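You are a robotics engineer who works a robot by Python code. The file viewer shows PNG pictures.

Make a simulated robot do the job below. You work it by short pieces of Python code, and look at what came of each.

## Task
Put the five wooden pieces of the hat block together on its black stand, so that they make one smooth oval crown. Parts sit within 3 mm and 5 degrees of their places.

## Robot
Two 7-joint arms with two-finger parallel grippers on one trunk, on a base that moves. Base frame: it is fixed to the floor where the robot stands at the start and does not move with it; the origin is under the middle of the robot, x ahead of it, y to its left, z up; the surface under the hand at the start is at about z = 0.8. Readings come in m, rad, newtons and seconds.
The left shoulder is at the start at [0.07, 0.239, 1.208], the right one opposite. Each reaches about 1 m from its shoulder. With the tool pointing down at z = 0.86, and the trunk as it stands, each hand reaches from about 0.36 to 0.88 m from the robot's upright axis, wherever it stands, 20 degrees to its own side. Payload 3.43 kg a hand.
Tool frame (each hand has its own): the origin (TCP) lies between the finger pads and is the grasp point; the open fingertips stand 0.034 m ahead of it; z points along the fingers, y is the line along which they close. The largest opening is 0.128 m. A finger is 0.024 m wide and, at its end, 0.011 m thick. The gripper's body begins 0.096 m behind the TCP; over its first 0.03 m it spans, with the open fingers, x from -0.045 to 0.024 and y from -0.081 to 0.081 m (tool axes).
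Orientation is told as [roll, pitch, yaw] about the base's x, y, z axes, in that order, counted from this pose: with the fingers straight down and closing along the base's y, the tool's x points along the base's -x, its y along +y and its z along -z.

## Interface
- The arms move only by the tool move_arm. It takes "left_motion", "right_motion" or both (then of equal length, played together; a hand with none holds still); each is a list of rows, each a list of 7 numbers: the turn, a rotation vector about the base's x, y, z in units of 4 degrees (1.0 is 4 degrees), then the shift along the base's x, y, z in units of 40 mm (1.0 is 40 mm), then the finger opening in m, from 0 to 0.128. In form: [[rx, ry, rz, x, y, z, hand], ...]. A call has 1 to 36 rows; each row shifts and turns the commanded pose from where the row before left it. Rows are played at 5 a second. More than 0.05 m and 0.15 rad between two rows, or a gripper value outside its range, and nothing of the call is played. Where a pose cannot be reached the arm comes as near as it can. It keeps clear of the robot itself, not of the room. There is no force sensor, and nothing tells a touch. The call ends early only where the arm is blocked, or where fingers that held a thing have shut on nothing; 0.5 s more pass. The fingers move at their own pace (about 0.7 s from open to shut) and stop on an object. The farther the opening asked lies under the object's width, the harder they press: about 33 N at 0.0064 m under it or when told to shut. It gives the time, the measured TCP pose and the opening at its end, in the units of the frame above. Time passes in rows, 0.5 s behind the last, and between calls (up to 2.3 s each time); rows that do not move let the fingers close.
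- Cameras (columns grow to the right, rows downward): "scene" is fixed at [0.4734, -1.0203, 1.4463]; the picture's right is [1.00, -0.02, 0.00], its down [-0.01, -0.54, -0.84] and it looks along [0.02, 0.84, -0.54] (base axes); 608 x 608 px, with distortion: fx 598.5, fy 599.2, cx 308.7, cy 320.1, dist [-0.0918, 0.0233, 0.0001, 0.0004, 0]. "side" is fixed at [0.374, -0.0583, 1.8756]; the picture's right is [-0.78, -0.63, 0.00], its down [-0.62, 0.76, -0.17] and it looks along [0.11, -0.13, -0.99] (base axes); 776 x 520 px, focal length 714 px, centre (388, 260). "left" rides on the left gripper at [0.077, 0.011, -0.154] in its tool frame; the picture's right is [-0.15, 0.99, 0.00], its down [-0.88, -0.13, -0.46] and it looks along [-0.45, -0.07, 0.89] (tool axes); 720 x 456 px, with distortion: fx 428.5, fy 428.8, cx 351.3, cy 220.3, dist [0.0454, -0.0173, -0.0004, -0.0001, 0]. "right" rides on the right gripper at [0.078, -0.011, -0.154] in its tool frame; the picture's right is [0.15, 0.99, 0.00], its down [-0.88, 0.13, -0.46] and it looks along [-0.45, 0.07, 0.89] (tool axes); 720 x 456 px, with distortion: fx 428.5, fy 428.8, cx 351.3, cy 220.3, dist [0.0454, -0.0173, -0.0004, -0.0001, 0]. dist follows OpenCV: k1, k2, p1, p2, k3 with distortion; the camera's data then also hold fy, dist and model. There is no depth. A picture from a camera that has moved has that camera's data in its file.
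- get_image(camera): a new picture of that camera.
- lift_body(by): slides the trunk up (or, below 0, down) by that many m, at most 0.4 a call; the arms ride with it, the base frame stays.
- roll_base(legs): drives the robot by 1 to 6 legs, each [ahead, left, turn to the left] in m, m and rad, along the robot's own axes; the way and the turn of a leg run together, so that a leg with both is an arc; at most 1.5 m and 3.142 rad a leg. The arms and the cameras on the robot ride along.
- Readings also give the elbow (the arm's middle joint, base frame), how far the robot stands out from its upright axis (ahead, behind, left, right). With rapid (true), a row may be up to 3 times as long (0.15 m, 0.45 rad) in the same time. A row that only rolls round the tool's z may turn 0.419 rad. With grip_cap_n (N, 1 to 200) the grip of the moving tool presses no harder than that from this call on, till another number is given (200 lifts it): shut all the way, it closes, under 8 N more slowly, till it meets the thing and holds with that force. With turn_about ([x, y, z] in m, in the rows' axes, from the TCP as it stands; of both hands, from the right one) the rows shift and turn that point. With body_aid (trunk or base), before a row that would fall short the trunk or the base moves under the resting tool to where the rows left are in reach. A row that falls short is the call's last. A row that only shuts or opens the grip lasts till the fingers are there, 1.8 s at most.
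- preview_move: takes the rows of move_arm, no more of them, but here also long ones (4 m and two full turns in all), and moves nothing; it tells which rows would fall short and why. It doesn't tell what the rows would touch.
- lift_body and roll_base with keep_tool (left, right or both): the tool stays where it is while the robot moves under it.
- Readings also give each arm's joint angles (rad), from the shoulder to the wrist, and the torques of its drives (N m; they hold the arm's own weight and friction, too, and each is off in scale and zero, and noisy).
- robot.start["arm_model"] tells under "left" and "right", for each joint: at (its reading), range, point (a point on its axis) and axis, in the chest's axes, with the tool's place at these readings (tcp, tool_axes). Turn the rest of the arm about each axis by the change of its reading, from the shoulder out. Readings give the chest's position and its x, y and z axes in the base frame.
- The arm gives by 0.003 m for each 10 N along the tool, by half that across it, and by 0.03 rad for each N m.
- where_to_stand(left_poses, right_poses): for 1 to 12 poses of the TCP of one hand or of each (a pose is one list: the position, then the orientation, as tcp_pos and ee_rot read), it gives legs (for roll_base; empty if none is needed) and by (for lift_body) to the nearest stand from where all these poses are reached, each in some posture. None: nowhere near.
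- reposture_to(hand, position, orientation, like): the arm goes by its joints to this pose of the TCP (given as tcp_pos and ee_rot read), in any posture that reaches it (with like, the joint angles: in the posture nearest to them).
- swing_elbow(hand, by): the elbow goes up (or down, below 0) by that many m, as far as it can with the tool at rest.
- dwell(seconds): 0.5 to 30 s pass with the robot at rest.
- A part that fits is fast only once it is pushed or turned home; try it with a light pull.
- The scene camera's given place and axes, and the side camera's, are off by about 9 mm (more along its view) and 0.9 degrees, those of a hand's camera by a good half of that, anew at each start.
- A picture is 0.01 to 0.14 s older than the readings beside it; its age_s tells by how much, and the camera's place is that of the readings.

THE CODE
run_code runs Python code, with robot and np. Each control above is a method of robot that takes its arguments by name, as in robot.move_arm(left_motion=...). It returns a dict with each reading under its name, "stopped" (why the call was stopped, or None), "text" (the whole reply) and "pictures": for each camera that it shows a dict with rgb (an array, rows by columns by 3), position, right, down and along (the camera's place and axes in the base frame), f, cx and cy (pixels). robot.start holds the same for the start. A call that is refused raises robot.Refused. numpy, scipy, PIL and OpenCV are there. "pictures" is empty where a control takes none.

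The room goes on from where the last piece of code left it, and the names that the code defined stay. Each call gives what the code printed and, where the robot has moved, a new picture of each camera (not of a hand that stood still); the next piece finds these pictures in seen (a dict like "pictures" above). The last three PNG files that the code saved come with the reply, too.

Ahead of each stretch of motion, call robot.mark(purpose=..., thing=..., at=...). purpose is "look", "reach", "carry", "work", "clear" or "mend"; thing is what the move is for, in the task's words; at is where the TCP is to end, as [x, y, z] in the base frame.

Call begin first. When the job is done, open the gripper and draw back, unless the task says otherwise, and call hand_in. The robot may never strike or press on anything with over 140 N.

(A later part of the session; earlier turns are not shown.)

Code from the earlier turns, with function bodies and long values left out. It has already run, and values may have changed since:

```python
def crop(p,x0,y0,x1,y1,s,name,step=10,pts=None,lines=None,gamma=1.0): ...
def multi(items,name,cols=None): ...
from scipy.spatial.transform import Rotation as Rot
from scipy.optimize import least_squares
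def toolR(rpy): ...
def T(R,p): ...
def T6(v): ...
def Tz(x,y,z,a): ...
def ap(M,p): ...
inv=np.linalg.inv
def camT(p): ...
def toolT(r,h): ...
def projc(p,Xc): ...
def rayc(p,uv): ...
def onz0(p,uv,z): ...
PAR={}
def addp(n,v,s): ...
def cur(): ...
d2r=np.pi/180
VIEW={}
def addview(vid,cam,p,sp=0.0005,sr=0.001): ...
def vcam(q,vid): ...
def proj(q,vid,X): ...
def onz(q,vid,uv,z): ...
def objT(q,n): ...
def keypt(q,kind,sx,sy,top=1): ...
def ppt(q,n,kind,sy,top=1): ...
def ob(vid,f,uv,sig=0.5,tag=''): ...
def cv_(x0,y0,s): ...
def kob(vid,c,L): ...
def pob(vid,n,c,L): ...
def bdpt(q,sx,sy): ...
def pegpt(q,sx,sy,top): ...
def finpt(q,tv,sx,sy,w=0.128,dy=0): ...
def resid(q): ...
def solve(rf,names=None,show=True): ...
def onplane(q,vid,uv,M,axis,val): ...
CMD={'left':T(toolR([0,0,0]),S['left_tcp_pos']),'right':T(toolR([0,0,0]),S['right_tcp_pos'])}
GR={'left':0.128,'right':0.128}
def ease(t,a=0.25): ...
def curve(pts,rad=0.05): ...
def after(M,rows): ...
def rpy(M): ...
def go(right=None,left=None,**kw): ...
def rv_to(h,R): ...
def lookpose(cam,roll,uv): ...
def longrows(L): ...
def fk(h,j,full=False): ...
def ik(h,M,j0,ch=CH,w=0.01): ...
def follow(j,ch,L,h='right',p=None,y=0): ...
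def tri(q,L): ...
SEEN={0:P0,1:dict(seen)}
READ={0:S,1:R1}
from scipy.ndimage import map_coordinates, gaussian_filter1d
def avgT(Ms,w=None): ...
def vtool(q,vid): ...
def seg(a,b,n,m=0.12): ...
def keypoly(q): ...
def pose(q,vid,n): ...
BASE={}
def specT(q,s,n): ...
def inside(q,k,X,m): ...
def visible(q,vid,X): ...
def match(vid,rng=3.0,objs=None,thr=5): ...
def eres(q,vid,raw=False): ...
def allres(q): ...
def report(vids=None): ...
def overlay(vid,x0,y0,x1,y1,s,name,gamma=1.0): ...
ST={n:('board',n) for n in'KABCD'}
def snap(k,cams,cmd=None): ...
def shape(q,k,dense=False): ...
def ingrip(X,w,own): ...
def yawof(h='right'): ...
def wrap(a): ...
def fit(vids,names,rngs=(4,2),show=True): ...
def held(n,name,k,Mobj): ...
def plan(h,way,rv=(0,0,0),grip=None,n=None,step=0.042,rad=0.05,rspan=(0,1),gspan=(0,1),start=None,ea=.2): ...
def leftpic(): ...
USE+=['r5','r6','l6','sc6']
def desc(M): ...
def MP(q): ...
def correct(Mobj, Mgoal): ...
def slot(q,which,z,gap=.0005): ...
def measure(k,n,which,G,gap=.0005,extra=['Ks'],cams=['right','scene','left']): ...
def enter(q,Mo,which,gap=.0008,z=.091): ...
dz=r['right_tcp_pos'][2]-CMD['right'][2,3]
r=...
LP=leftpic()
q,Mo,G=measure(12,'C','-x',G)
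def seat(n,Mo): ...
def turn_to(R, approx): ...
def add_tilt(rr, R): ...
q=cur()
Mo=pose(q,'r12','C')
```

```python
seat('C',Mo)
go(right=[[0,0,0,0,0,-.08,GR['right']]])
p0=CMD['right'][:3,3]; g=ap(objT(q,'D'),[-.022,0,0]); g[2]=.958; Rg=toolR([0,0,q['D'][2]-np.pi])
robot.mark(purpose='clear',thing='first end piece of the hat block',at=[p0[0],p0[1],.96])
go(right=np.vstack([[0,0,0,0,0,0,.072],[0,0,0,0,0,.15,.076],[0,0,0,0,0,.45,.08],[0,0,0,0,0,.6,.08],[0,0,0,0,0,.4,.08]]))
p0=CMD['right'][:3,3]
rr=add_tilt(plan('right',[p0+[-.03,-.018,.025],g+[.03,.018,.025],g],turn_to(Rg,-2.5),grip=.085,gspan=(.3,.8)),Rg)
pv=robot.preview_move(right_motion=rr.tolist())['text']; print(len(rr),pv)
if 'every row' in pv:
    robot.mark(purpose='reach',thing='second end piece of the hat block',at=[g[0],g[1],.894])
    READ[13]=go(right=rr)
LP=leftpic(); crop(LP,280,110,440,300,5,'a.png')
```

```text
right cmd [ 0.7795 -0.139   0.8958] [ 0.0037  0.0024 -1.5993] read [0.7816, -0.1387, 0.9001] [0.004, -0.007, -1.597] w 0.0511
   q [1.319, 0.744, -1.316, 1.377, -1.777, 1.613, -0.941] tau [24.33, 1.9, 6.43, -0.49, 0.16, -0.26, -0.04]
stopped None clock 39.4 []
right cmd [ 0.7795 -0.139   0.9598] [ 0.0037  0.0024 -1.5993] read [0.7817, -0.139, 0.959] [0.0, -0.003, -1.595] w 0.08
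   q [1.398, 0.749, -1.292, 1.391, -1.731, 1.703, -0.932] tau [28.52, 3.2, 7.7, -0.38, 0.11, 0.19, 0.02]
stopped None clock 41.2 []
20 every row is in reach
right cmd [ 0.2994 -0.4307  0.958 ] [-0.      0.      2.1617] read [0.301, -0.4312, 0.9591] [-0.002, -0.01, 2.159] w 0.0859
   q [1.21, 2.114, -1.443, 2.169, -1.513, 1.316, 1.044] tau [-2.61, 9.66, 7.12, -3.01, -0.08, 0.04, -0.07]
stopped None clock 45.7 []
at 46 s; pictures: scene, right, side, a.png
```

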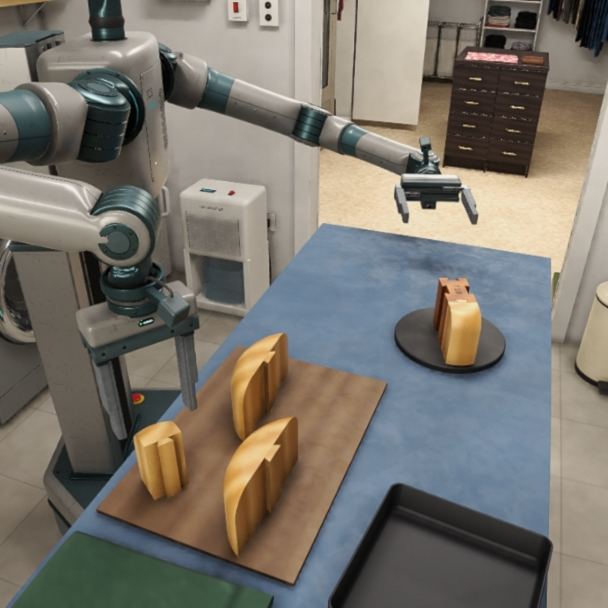

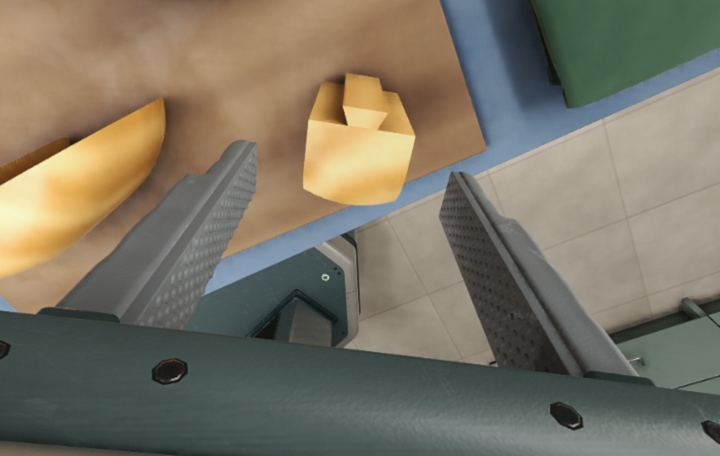

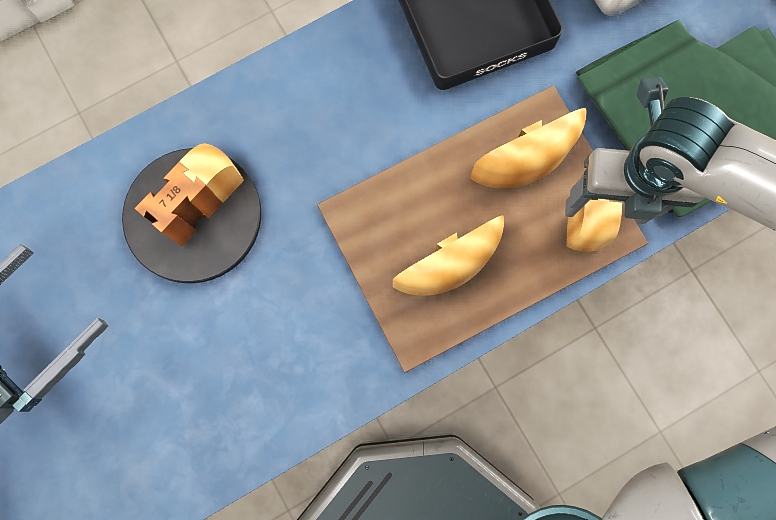

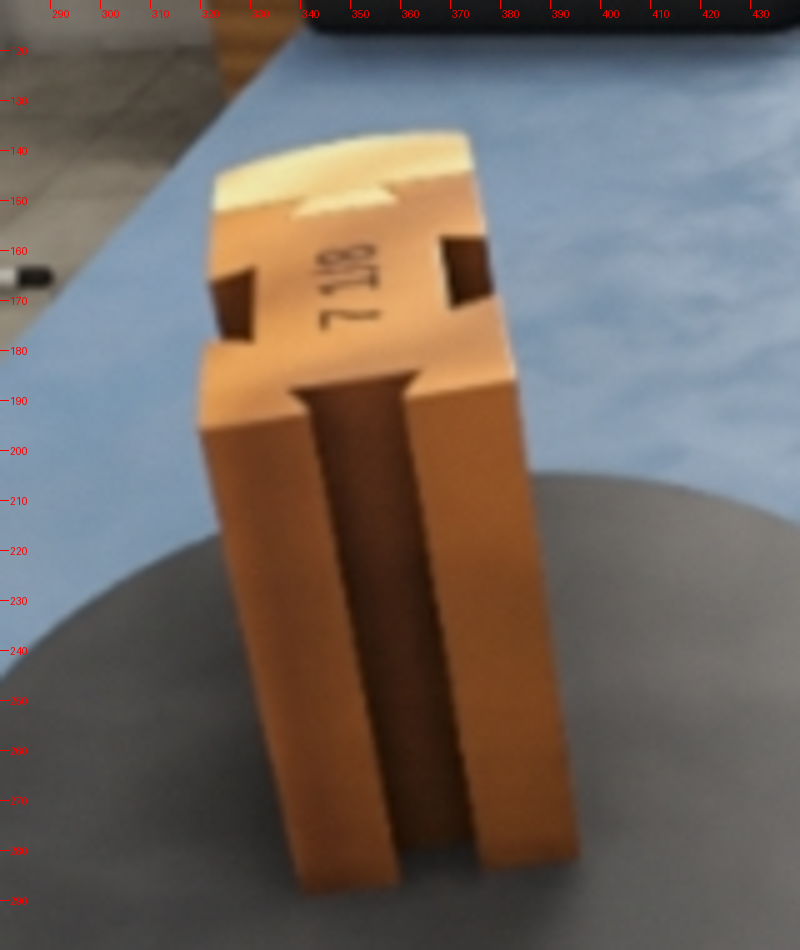

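```python
SEEN[13]=dict(seen); SEEN[13]['left']=LP; snap(13,['right','scene','side','left'])
fit(['r13','sc13','si13','l13'],['Ks','Cs','v_r13','v_l13'],(5,2))
USE+=['r9','r13','si13','l13','r11','l11','r10']
solve(allres,show=['D','A','B','Ks','Cs','cam_right','key','tE','tS','H','peg'])
q=cur(); M=vtool(q,'r13'); print(M[:3,3],rpy(M)); print('C',desc(inv(slot(q,'-x',0,0))@specT(q,ST['C'],'C')))
if len(VIEW['r13']['m'].get('D',[]))>40:
    g=ap(objT(q,'D'),[-.022,0,0]); g[2]=.894
    rr=np.vstack([plan('right',[g],rv_to('right',toolR([0,0,q['D'][2]-np.pi])),grip=.07,n=6,gspan=(.4,1)),[0,0,0,0,0,0,.061],[0,0,0,0,0,0,.036]])
    READ[14]=go(right=rr)
```

```text
rms 0.5785049142832148
Ks [ 0.7822 -0.0705  1.5434] +- [0.0001 0.0001 0.0015]
Cs [ 0.7809 -0.1157  1.5403] +- [0.0002 0.0004 0.0077]
v_r13 [-0.0002 -0.0008 -0.0002  0.0004  0.0004  0.0004] +- [0.0001 0.0001 0.0002 0.0006 0.0006 0.0004]
v_l13 [ 0.0008 -0.0002 -0.0009 -0.0006  0.0001 -0.0002] +- [0.0002 0.0001 0.0002 0.0003 0.0005 0.0005]
rms 0.36183565949795427
r13 {'B': (33, 0.1), 'D': (86, 0.16), 'bd': (21, 0.34)}
sc13 {'K': (37, 0.06), 'A': (78, 0.1), 'B': (79, 0.11), 'C': (26, 0.09), 'D': (75, 0.07), 'P': (44, 0.3), 'bd': (78, 0.1)}
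si13 {'K': (107, 0.06), 'A': (60, 0.08), 'B': (58, 0.06), 'C': (16, 0.05), 'D': (18, 0.16), 'P': (45, 0.23), 'bd': (91, 0.19)}
l13 {'K': (106, 0.08), 'A': (52, 0.12), 'B': (67, 0.14), 'C': (5, 0.21), 'D': (6, 0.32), 'P': (45, 0.18), 'bd': (55, 0.31)}
cam_right [-0.0005  0.002   0.0053 -0.0016 -0.0004 -0.0043] +- [0.0002 0.0002 0.0003 0.0004 0.0005 0.0006]
H [0.1001] +- [0.0001]
key [0.0448 0.0259 0.0128 0.0167 0.009  0.0078 0.0117 0.009 ] +- [0.     0.     0.     0.0001 0.     0.     0.0001 0.    ]
A [ 0.4489 -0.4712 -0.4248] +- [0.0002 0.0003 0.0008]
B [ 0.4391 -0.2665 -0.359 ] +- [0.0002 0.0002 0.0007]
D [ 0.3114 -0.4492 -0.9829] +- [0.0003 0.0003 0.002 ]
peg [0.013  0.008  0.8522 0.0149 0.0101 0.8137] +- [0.0001 0.0001 0.0003 0.0001 0.0001 0.0003]
tS [0.0119 0.0158 0.0088] +- [0.0001 0.     0.    ]
tE [0.007  0.0107 0.0089 0.0258] +- [0.0001 0.     0.     0.    ]
Ks [ 0.782  -0.0708  1.5436] +- [0.0002 0.0002 0.0011]
Cs [ 0.7807 -0.1176  1.5446] +- [0.0003 0.0007 0.0141]
rms 0.34779750528310516
[ 0.3018 -0.4313  0.9598] [-0.0014 -0.009   2.1585]
C [-2.01  0.08  0.  ] mm  rpy [0.   0.   0.06] deg
right cmd [ 0.2992 -0.4308  0.894 ] [0.     0.     2.1587] read [0.3004, -0.4308, 0.895] [-0.002, -0.01, 2.161] w 0.051
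   q [1.201, 2.059, -1.63, 2.15, -1.632, 1.154, 1.08] tau [-1.19, 9.82, 6.55, -1.69, 0.07, 0.1, -0.08]
stopped None clock 47.9 []
at 48 s; pictures: scene, right, side
```

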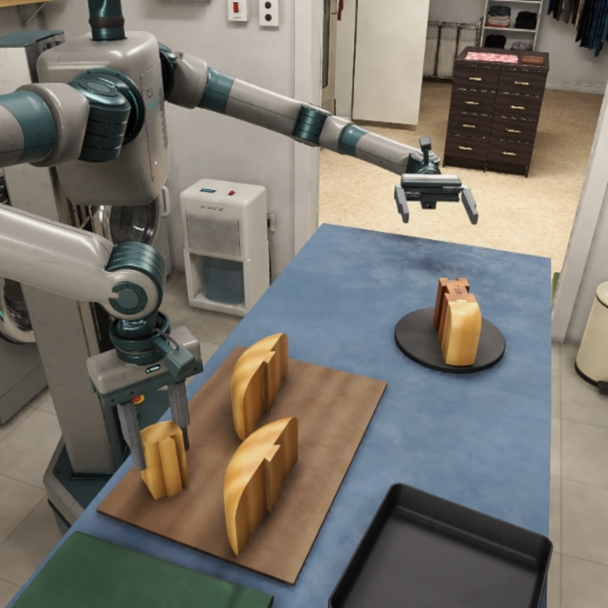

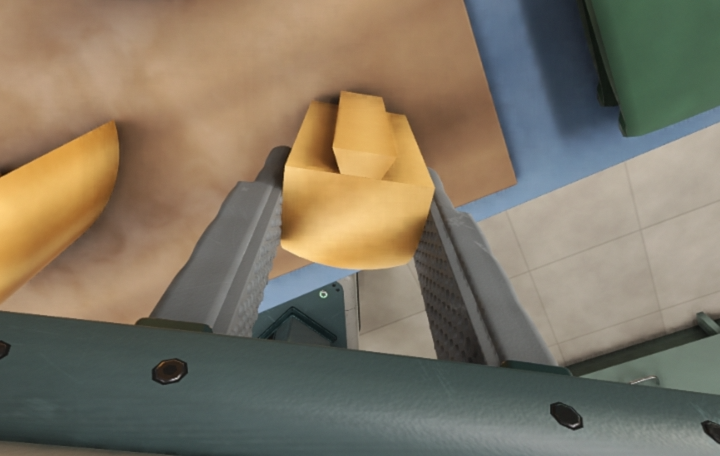

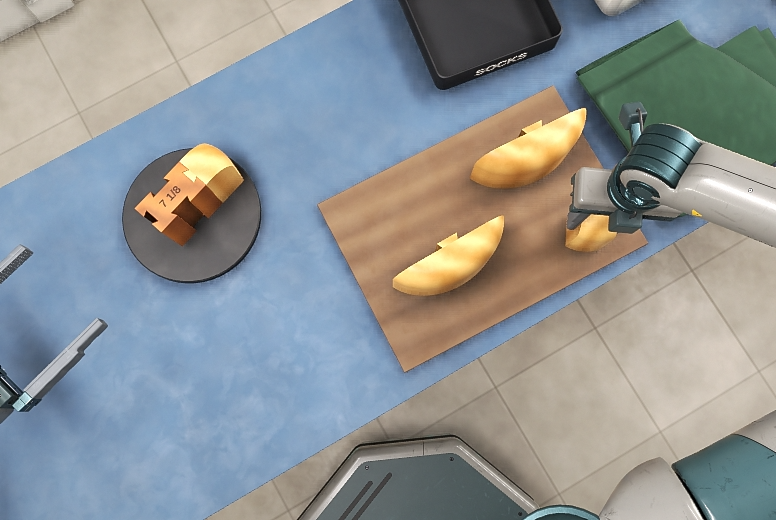

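```python
SEEN[14]=dict(seen); held('D','Dh',14,objT(q,'D')); snap(14,['right','scene'])
fit(['r14','sc14'],['Dh','v_r14'],(5,3,2))
q=cur(); G=BASE['Dh']@T6(q['Dh']); print(G)
Mt=slot(q,'+x',.107,.0008)@inv(G); pt=Mt[:3,3]; p0=CMD['right'][:3,3]; print(pt,rpy(Mt))
rr=plan('right',[[p0[0],p0[1],1.03],[pt[0],pt[1],1.032],pt],rv_to('right',Mt[:3,:3]),rad=[.06,.024],rspan=(.15,.85),step=.042,ea=.27)
rr=np.vstack([rr,[0,0,0,0,0,0,GR['right']]])
pv=robot.preview_move(right_motion=rr.tolist()+[[0,0,0,0,0,-2.75,.05]])['text']; print(len(rr),pv)
if 'every row' in pv:
    robot.mark(purpose='carry',thing='second end piece of the hat block',at=(pt-[0,0,.107]).tolist())
    READ[15]=go(right=rr); LP=leftpic()
```

```text
rms 0.6690926317642548
rms 0.36211091455042604
Dh [ 0.0002 -0.0004  0.0004 -0.0043 -0.0084 -0.0007] +- [0.0001 0.0001 0.0002 0.001  0.0014 0.0021]
v_r14 [ 0.      0.0006  0.0004 -0.      0.0001 -0.0001] +- [0.0001 0.0001 0.0002 0.0007 0.0008 0.0006]
rms 0.33579310246245275
r14 {'B': (23, 0.07), 'D': (78, 0.06), 'bd': (15, 0.1)}
sc14 {'K': (36, 0.07), 'A': (82, 0.12), 'B': (80, 0.11), 'C': (19, 0.35), 'D': (59, 0.08), 'P': (43, 0.28), 'bd': (71, 0.13)}
[[ 1.      0.0007 -0.0084  0.0222]
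 [ 0.0007 -1.     -0.0043  0.0004]
 [-0.0084  0.0043 -1.      0.086 ]
 [ 0.      0.      0.      1.    ]]
[ 0.7838 -0.0038  1.0069] [-0.0043 -0.0084  1.5443]
27 every row is in reach
right cmd [ 0.7838 -0.0038  1.0069] [-0.0043 -0.0084  1.5443] read [0.7845, -0.0015, 1.008] [0.0, -0.011, 1.545] w 0.051
   q [1.534, 0.552, -1.389, 1.401, -1.628, 1.712, 2.44] tau [30.69, 1.18, 8.77, -1.03, -0.02, 0.0, -0.07]
stopped None clock 53.5 []
at 53 s; pictures: scene, right, side
```

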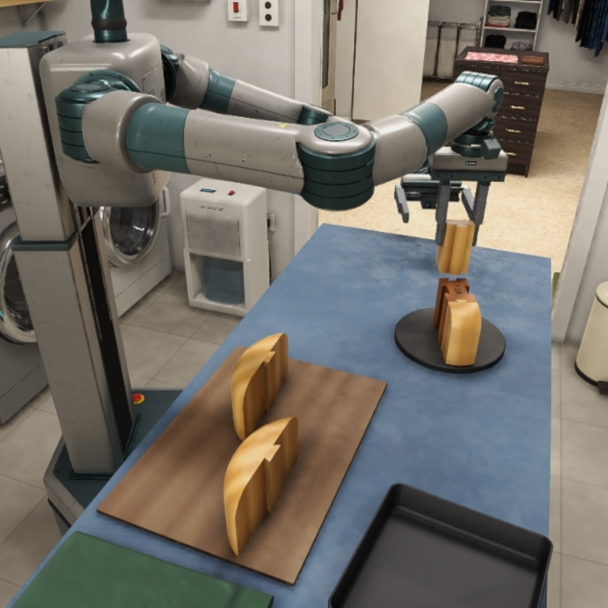

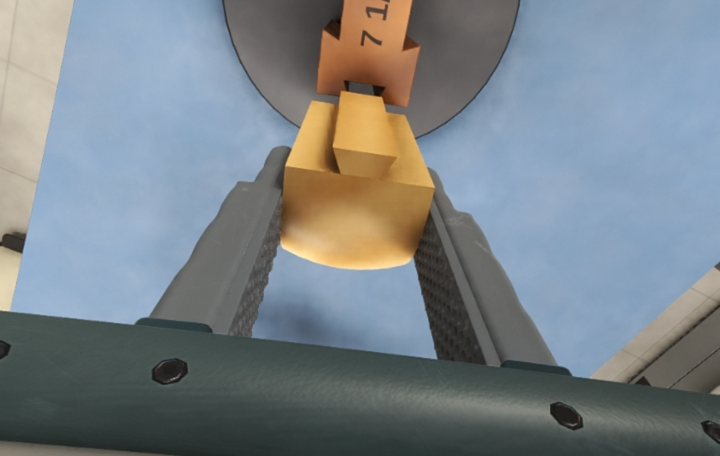

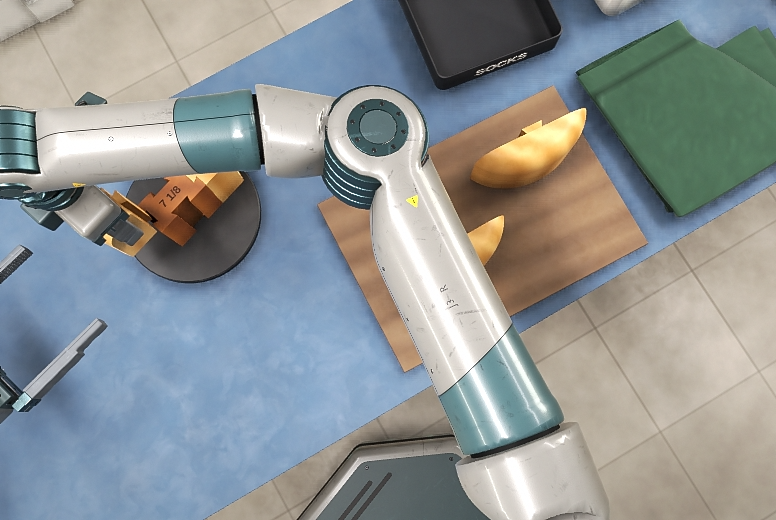

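```python
q,Mo,G=measure(15,'D','+x',G)
overlay('r15',270,10,450,200,6,'a.png'); overlay('l15',270,20,420,300,4,'b.png')
```

```text
rms 0.6451728582661417
rms 0.3935882077004386
rms 0.3812627168224495
r15 {'K': (66, 0.23), 'D': (79, 0.06), 'P': (9, 0.09)}
sc15 {'K': (36, 0.12), 'A': (74, 0.1), 'B': (72, 0.1), 'C': (19, 0.35), 'D': (50, 0.14), 'P': (42, 0.28), 'bd': (97, 0.08)}
l15 {'K': (41, 0.11), 'A': (46, 0.14), 'B': (67, 0.14), 'D': (34, 0.09), 'P': (41, 0.1), 'bd': (55, 0.31)}
slip [ 0.     -0.     -0.      0.0001 -0.0001 -0.0005]
key [ 0.28 -0.47  0.  ] mm  rpy [ 0.    0.   -0.19] deg
in slot [ -2.47   1.38 108.8 ] mm  rpy [-0.22  0.15  0.02] deg
tool [ 0.7856 -0.0025  1.0087] [-0.0003 -0.0111  1.5451]
at 53 s; pictures: a.png, b.png
```

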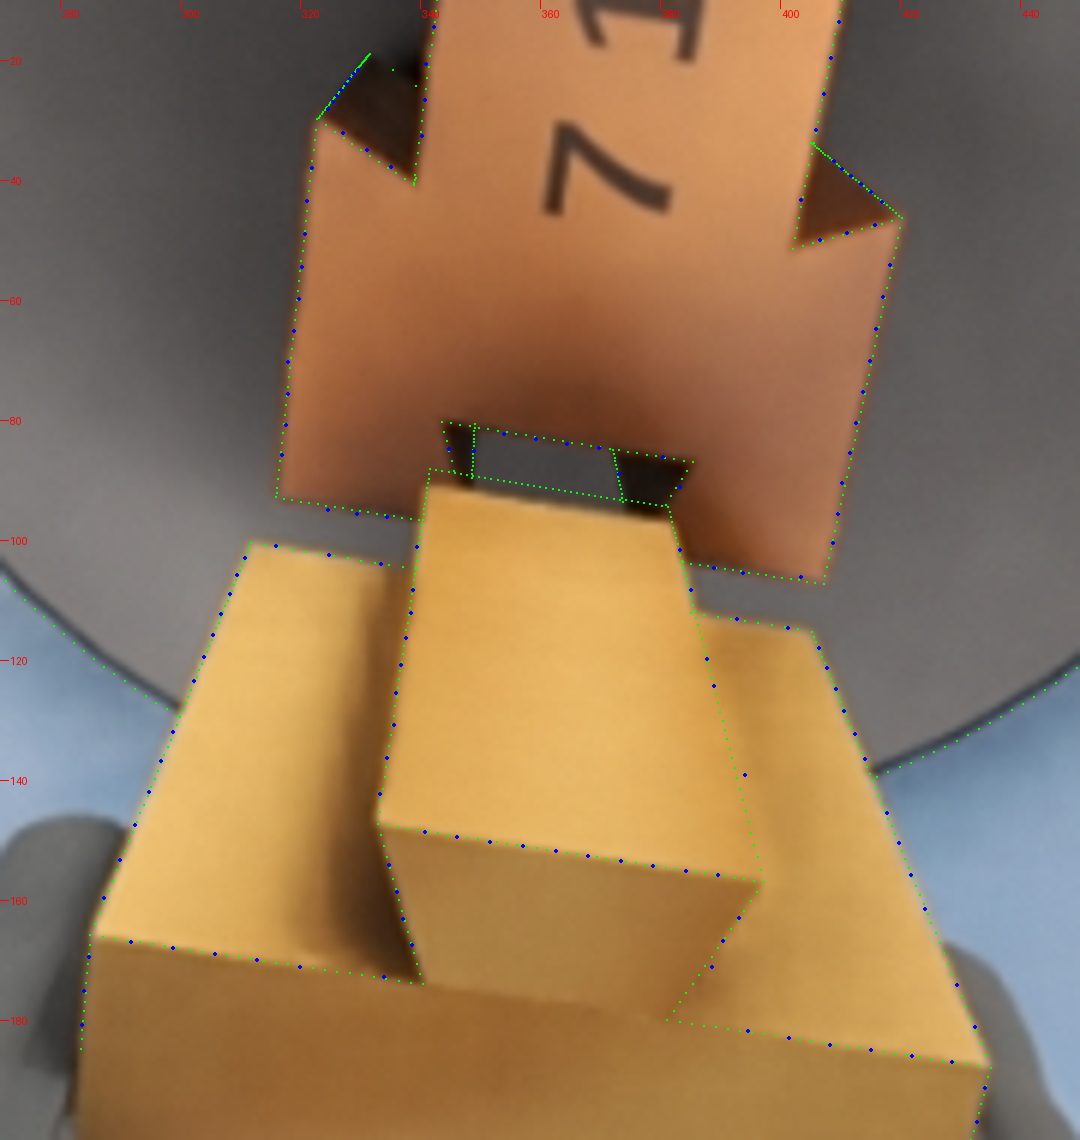

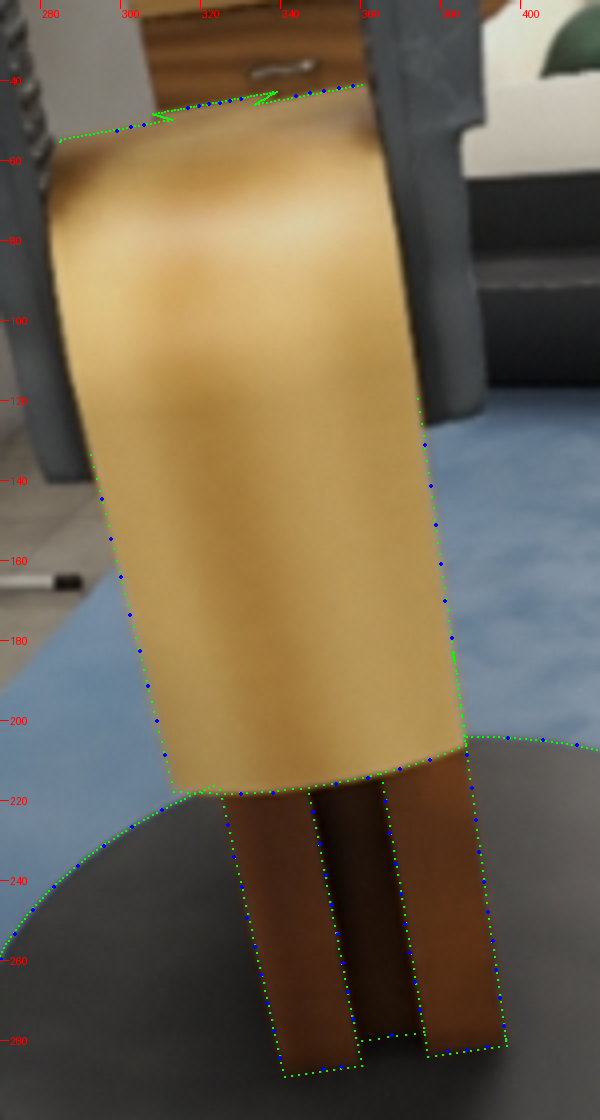

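```python
def shift_to(q,Mo,which,z,gap,lat=0): return CMD['right'][:3,3]+ap(slot(q,which,z,gap),[0,lat,0])-Mo[:3,3]
READ[16]=go(right=plan('right',[shift_to(q,Mo,'+x',.1025,.0007)],n=3)); LP=leftpic()
def fresh():
    global seen,LP
    seen={c:robot.get_image(camera=c)['pictures'][c] for c in('right','scene','side')}; LP=leftpic()
fresh()
q,Mo,G=measure(16,'D','+x',G)
overlay('r16',270,10,450,200,6,'a.png')
```

```text
right cmd [ 0.7824 -0.0055  1.0006] [-0.0043 -0.0084  1.5443] read [0.7851, -0.0048, 1.0009] [0.0, -0.011, 1.545] w 0.051
   q [1.524, 0.557, -1.393, 1.408, -1.634, 1.703, 2.44] tau [30.59, 1.37, 8.43, -0.82, -0.08, 0.01, 0.03]
stopped None clock 54.4 []
rms 0.6349731080626161
rms 0.3862351585471931
rms 0.37467108938543
r16 {'K': (53, 0.17), 'D': (74, 0.06), 'P': (9, 0.2)}
sc16 {'K': (30, 0.11), 'A': (71, 0.09), 'B': (77, 0.11), 'C': (19, 0.34), 'D': (49, 0.14), 'P': (43, 0.25), 'bd': (98, 0.08)}
l16 {'K': (38, 0.17), 'A': (46, 0.13), 'B': (66, 0.17), 'D': (34, 0.06), 'P': (42, 0.08), 'bd': (52, 0.29)}
slip [ 0.0001  0.     -0.0001  0.0005 -0.0011  0.0004]
key [-0.05 -0.37  0.  ] mm  rpy [ 0.    0.   -0.32] deg
in slot [ -0.08   0.51 101.42] mm  rpy [-0.19  0.03  0.15] deg
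tool [ 0.7846 -0.0051  1.0015] [-0.0004 -0.0101  1.5446]
at 54 s; pictures: scene, right, side, a.png
```

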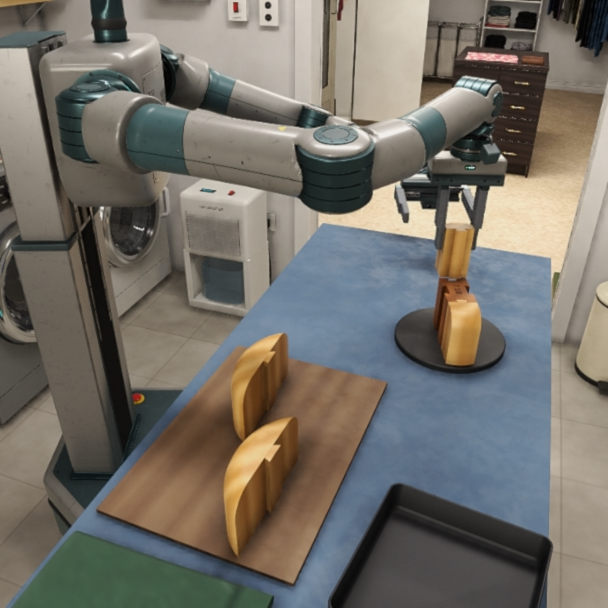

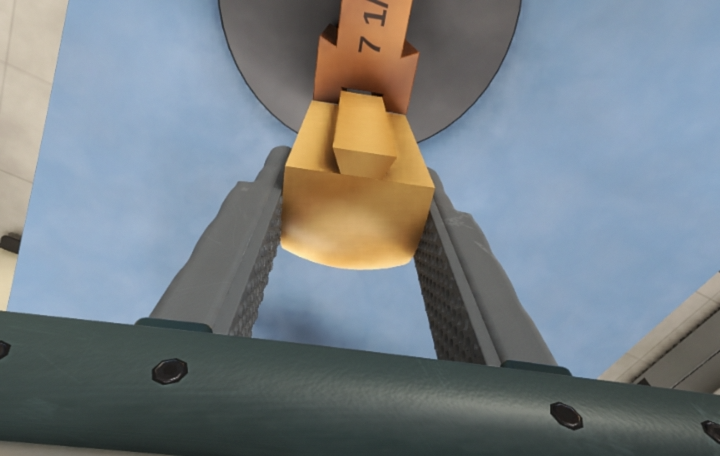

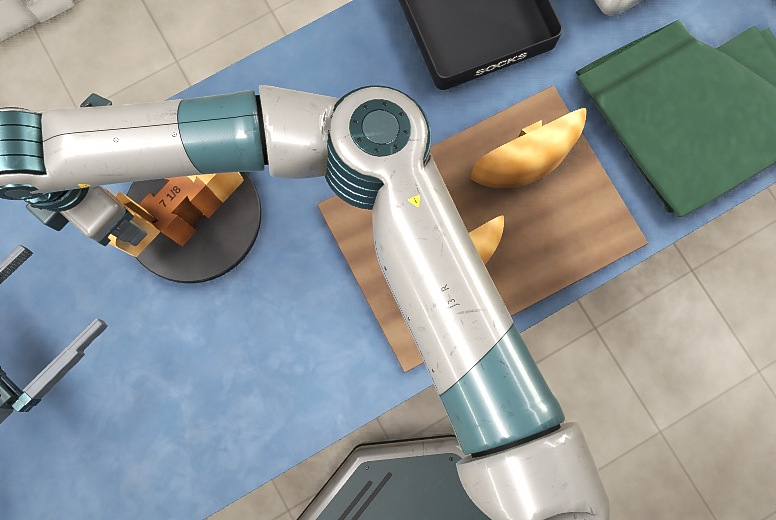

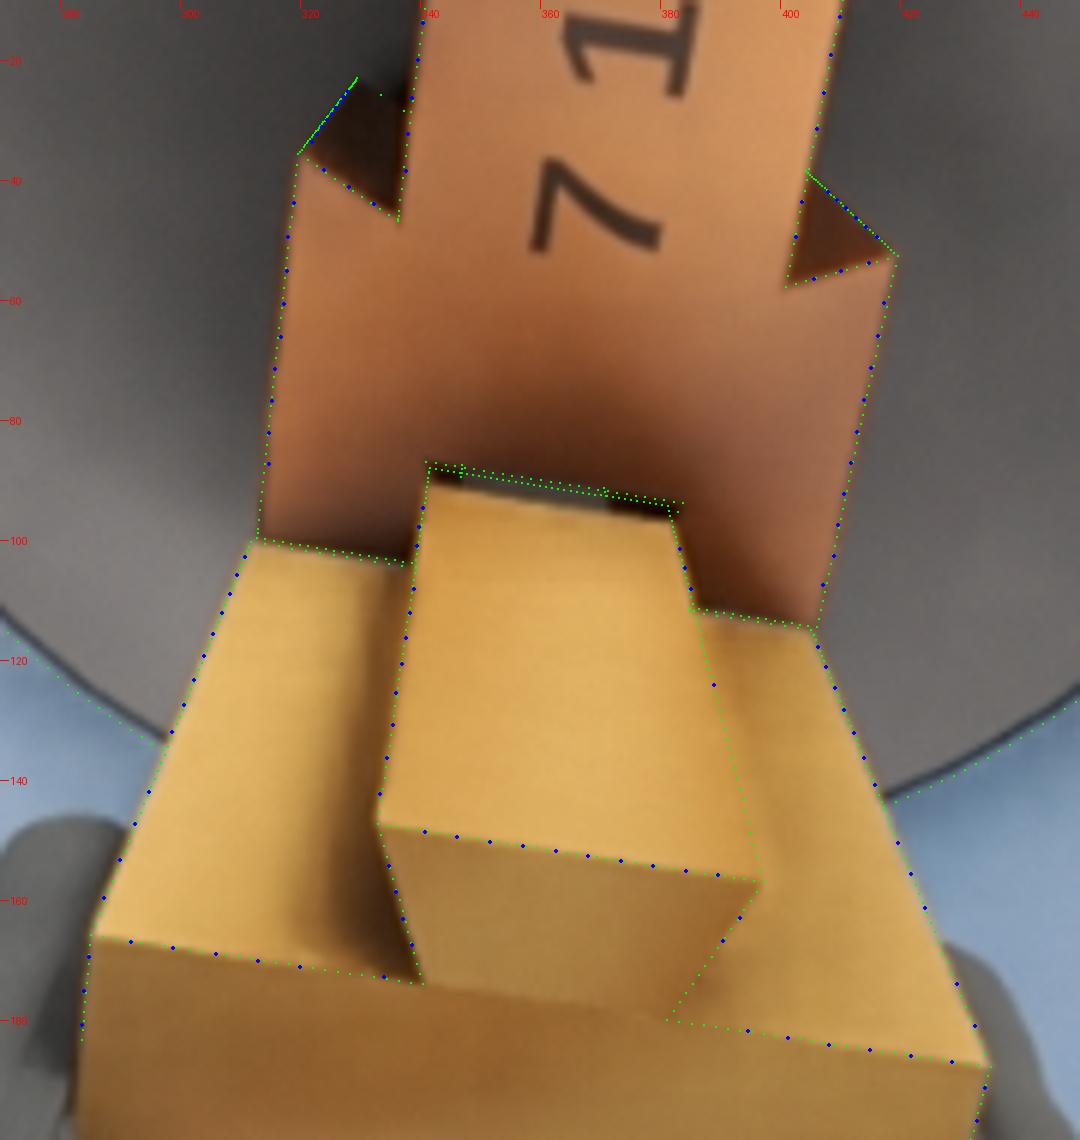

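```python
def enter2(q,Mo,which,gap,z=.092,lat=0):
    p=shift_to(q,Mo,which,z,gap,lat); d=(p-CMD['right'][:3,3])/.04; g=GR['right']
    return go(right=[[0,0,0,d[0],d[1],0,g]]+[[0,0,0,0,0,d[2]*f,g] for f in(.1,.25,.3,.35)])
t0=READ[16]['right_joint torques'][0]
r=enter2(q,Mo,'+x',.0007); dz=r['right_tcp_pos'][2]-CMD['right'][2,3]; print(dz)
if dz<.003 and r['right_joint torques'][0]>t0-3:
    r=go(right=plan('right',[CMD['right'][:3,3]+[0,-.0002,-.0955]],n=12))
READ[17]=r; fresh(); crop(LP,240,100,500,350,4,'a.png')
```

```text
right cmd [ 0.7819 -0.0049  0.9912] [-0.0043 -0.0084  1.5443] read [0.7833, -0.0042, 0.992] [0.0, -0.011, 1.547] w 0.051
   q [1.511, 0.56, -1.396, 1.414, -1.642, 1.691, 2.443] tau [30.65, 0.49, 8.87, -1.61, -0.05, 0.16, -0.08]
stopped None clock 55.7 []
0.0008419315490815205
right cmd [ 0.7819 -0.0051  0.8957] [-0.0043 -0.0084  1.5443] read [0.7841, -0.0038, 0.9006] [-0.002, -0.009, 1.545] w 0.051
   q [1.388, 0.553, -1.435, 1.395, -1.731, 1.569, 2.428] tau [24.55, 2.13, 5.61, -1.01, 0.09, -0.05, 0.0]
stopped None clock 58.5 []
at 58 s; pictures: scene, right, side, a.png
```

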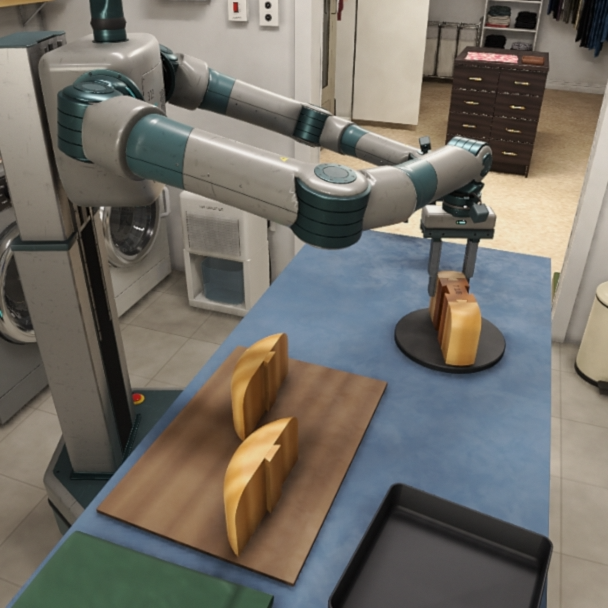

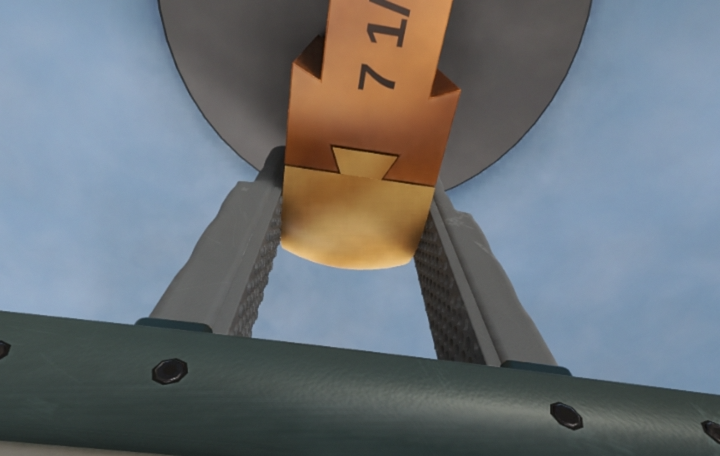

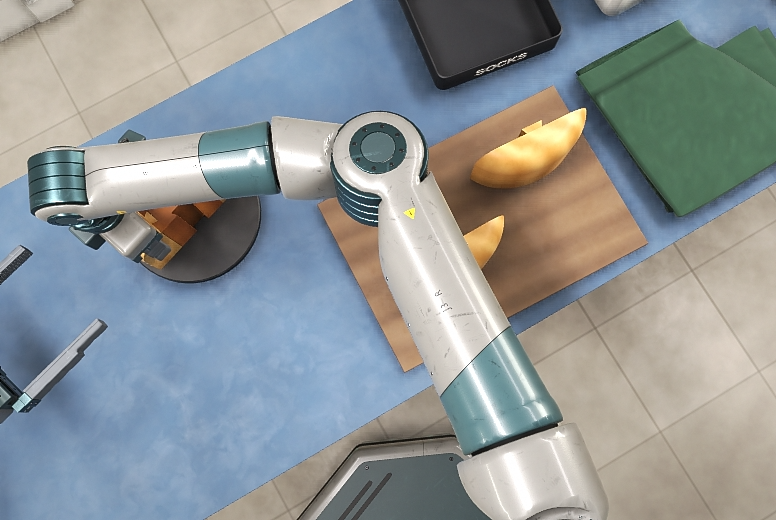

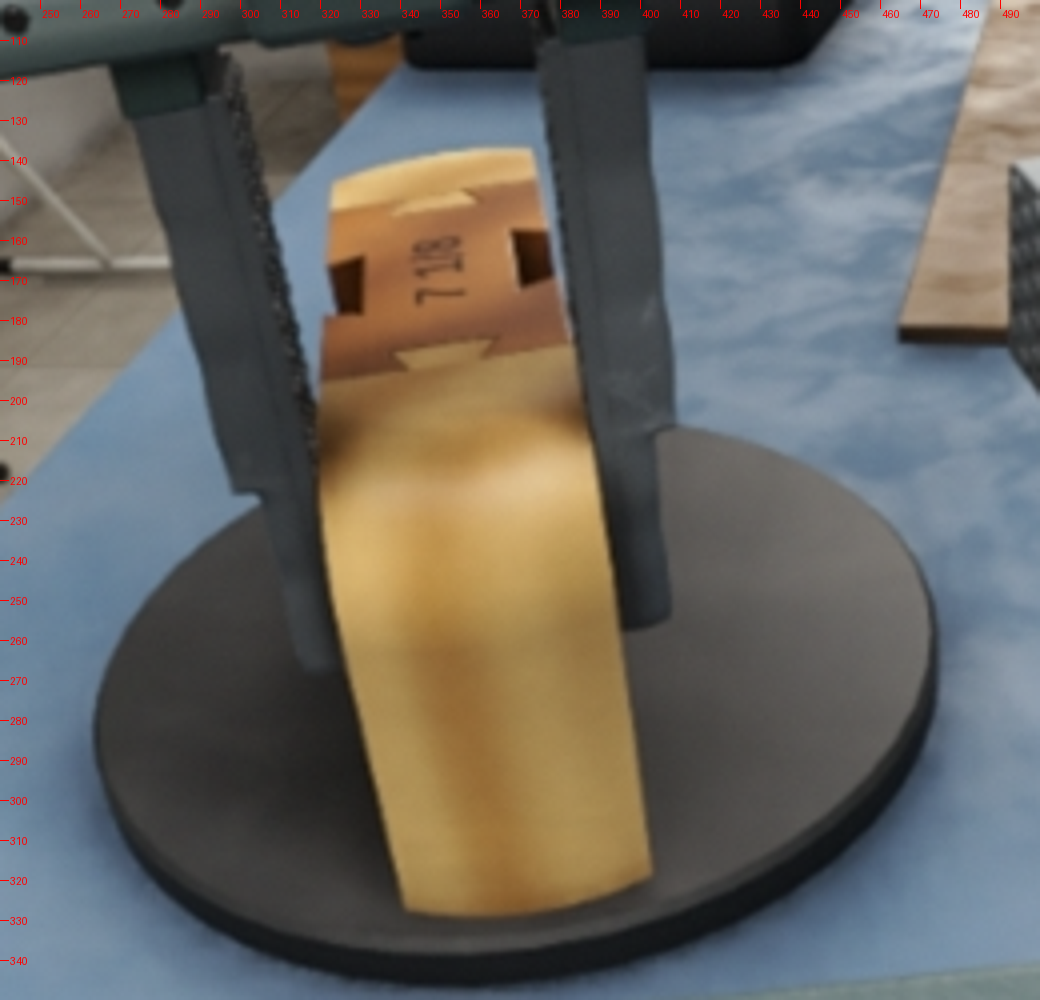

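```python
from scipy.spatial import ConvexHull
q=cur()
def surf(pr):
    Ra,Rb,Rv,ex=pr; a,b=q['dome']; H=q['H'][0]; P=[]
    for ph,z0 in [(0,0)]+[(p,None) for p in np.linspace(0,np.pi/2,25)]:
        c,s=max(np.cos(ph),0)**(2/ex),np.sin(ph)**(2/ex); aa=a-Ra*(1-c); bb=b-Rb*(1-c); z=H-Rv+Rv*s if z0 is None else 0
        th=np.linspace(-1,1,50)*np.arccos(min(.026/bb,1)); P.append(np.c_[.026-bb*np.cos(th),aa*np.sin(th),0*th+z])
    return np.vstack(P)
pr=np.array([.03,.03,.03,2.])
cases=[('l13','B'),('l13','A'),('sc13','A'),('sc13','B'),('r0','B'),('r2','B'),('r3','B'),('r5','B'),('r13','B')]
for it,rng in enumerate((4,2)):
    SO=[]
    for vid,n in cases:
        X=surf(pr); W=ap(objT(q,n),X); uv=proj(q,vid,W); h=ConvexHull(uv); V=h.vertices; img=VIEW[vid]['p']['rgb'].astype(float)
        for i,j in zip(V,np.roll(V,-1)):
            if min(X[i,2],X[j,2])<.06 or X[i,0]>-.004: continue
            m=(uv[i]+uv[j])/2; t=uv[j]-uv[i]; t/=np.linalg.norm(t); nr=np.array([t[1],-t[0]])
            if not(6<m[0]<img.shape[1]-6 and 6<m[1]<img.shape[0]-6): continue
            s=np.arange(-rng-2,rng+2.01,.25); Gd=m+s[:,None]*nr-.5
            p_=np.stack([map_coordinates(img[...,c],[Gd[:,1],Gd[:,0]],order=1) for c in range(3)],1)
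            g_=np.linalg.norm(gaussian_filter1d(p_,2.5,axis=0,order=1),axis=1)*4; k=8+np.argmax(g_[8:-8])
            if g_[k]>12 and 8<k<len(s)-9 and p_[k-7,0]>150: SO.append((vid,n,m+(s[k]-.1)*nr,nr))
    def F(p):
        X=surf(p); U={(v,n):proj(q,v,ap(objT(q,n),X)) for v,n in cases}
        return [(U[v,n]@nr).max()-m@nr for v,n,m,nr in SO]
    o=least_squares(F,pr,loss='cauchy',f_scale=.3,x_scale=[.01,.01,.01,.5]); pr=o.x; print(pr,len(SO),np.median(np.abs(o.fun)))
Ra,Rb,Rv,ex=pr
ins=lambda d:Rb*(1-(1-max(1-d/Rv,0)**ex)**(1/ex))
for d in(.014,.016,.018,.02,.022,.024,.026,.028,.03): print(d,round(ins(d)*1000,2),round(np.degrees(np.arctan((ins(d-1e-4)-ins(d+1e-4))/2e-4)),1))
print(q['dome'])
crop(SEEN[2]['scene'],260,290,400,345,9,'a.png')
```

```text
[0.0312 0.025  0.0325 2.0362] 287 0.1935602679745898
[0.031  0.0246 0.0322 2.0099] 297 0.14191114365570456
0.014 4.26 27.5
0.016 3.3 23.8
0.018 2.48 20.4
0.02 1.8 17.2
0.022 1.24 14.2
0.024 0.79 11.2
0.026 0.45 8.4
0.028 0.2 5.6
0.03 0.05 2.9
[0.0978 0.0757]
at 58 s; pictures: a.png
```

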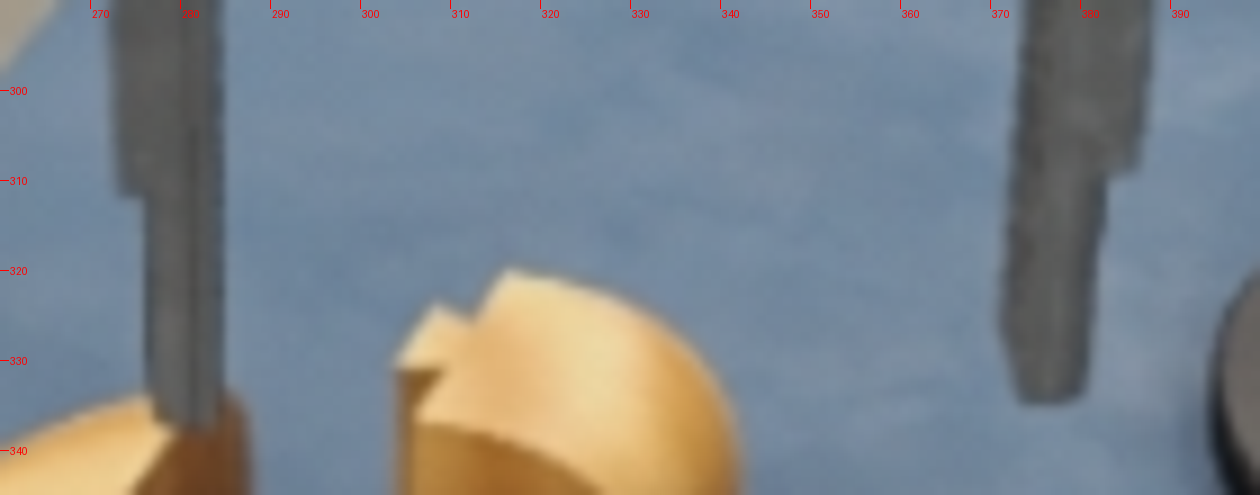

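```python
seat('D',slot(q,'+x',0,.0005)); seat('C',slot(q,'-x',0,.0004))
for n in('Cs','Ds'): PAR[n][2]=np.array([.0007,.0004,.02])
p0=CMD['right'][:3,3]; g=ap(objT(q,'B'),[-.0203,0,0]); g[2]=.958; Rg=toolR([0,0,q['B'][2]+np.pi/2])
robot.mark(purpose='clear',thing='second end piece of the hat block',at=[p0[0],p0[1],.96])
READ[18]=go(right=np.vstack([[0,0,0,0,0,.06,.05],[0,0,0,0,0,0,.072],[0,0,0,0,0,.15,.076],[0,0,0,0,0,.45,.08],[0,0,0,0,0,.6,.08],[0,0,0,0,0,.4,.08]]))
fresh(); SEEN[18]=dict(seen); SEEN[18]['left']=LP; crop(seen['right'],200,0,520,260,4,'a.png')
p0=CMD['right'][:3,3]
rr=plan('right',[p0+[-.03,-.018,.025],g+[.03,.018,.025],g],rv_to('right',Rg),grip=.09,gspan=(.3,.8),ea=.27)
pv=robot.preview_move(right_motion=rr.tolist()+[[0,0,0,0,0,-1.1,.09]])['text']; print(len(rr),pv)
if 'every row' in pv:
    robot.mark(purpose='reach',thing='first side piece of the hat block',at=[g[0],g[1],.914])
    READ[19]=go(right=rr)
```

```text
right cmd [ 0.7819 -0.0051  0.9621] [-0.0043 -0.0084  1.5443] read [0.7829, -0.0037, 0.9618] [0.002, -0.012, 1.545] w 0.0799
   q [1.466, 0.559, -1.4, 1.41, -1.674, 1.658, 2.438] tau [30.26, 0.76, 8.13, -0.96, 0.06, 0.18, 0.0]
stopped None clock 60.1 []
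15 every row is in reach
right cmd [ 0.42   -0.2593  0.958 ] [0.     0.     1.2118] read [0.422, -0.2604, 0.9572] [-0.004, -0.005, 1.212] w 0.0903
   q [1.269, 1.653, -1.339, 2.402, -1.607, 1.499, 2.681] tau [6.59, 7.36, 6.43, -1.64, 0.1, 0.02, 0.0]
stopped None clock 63.6 []
at 64 s; pictures: scene, right, side, a.png
```

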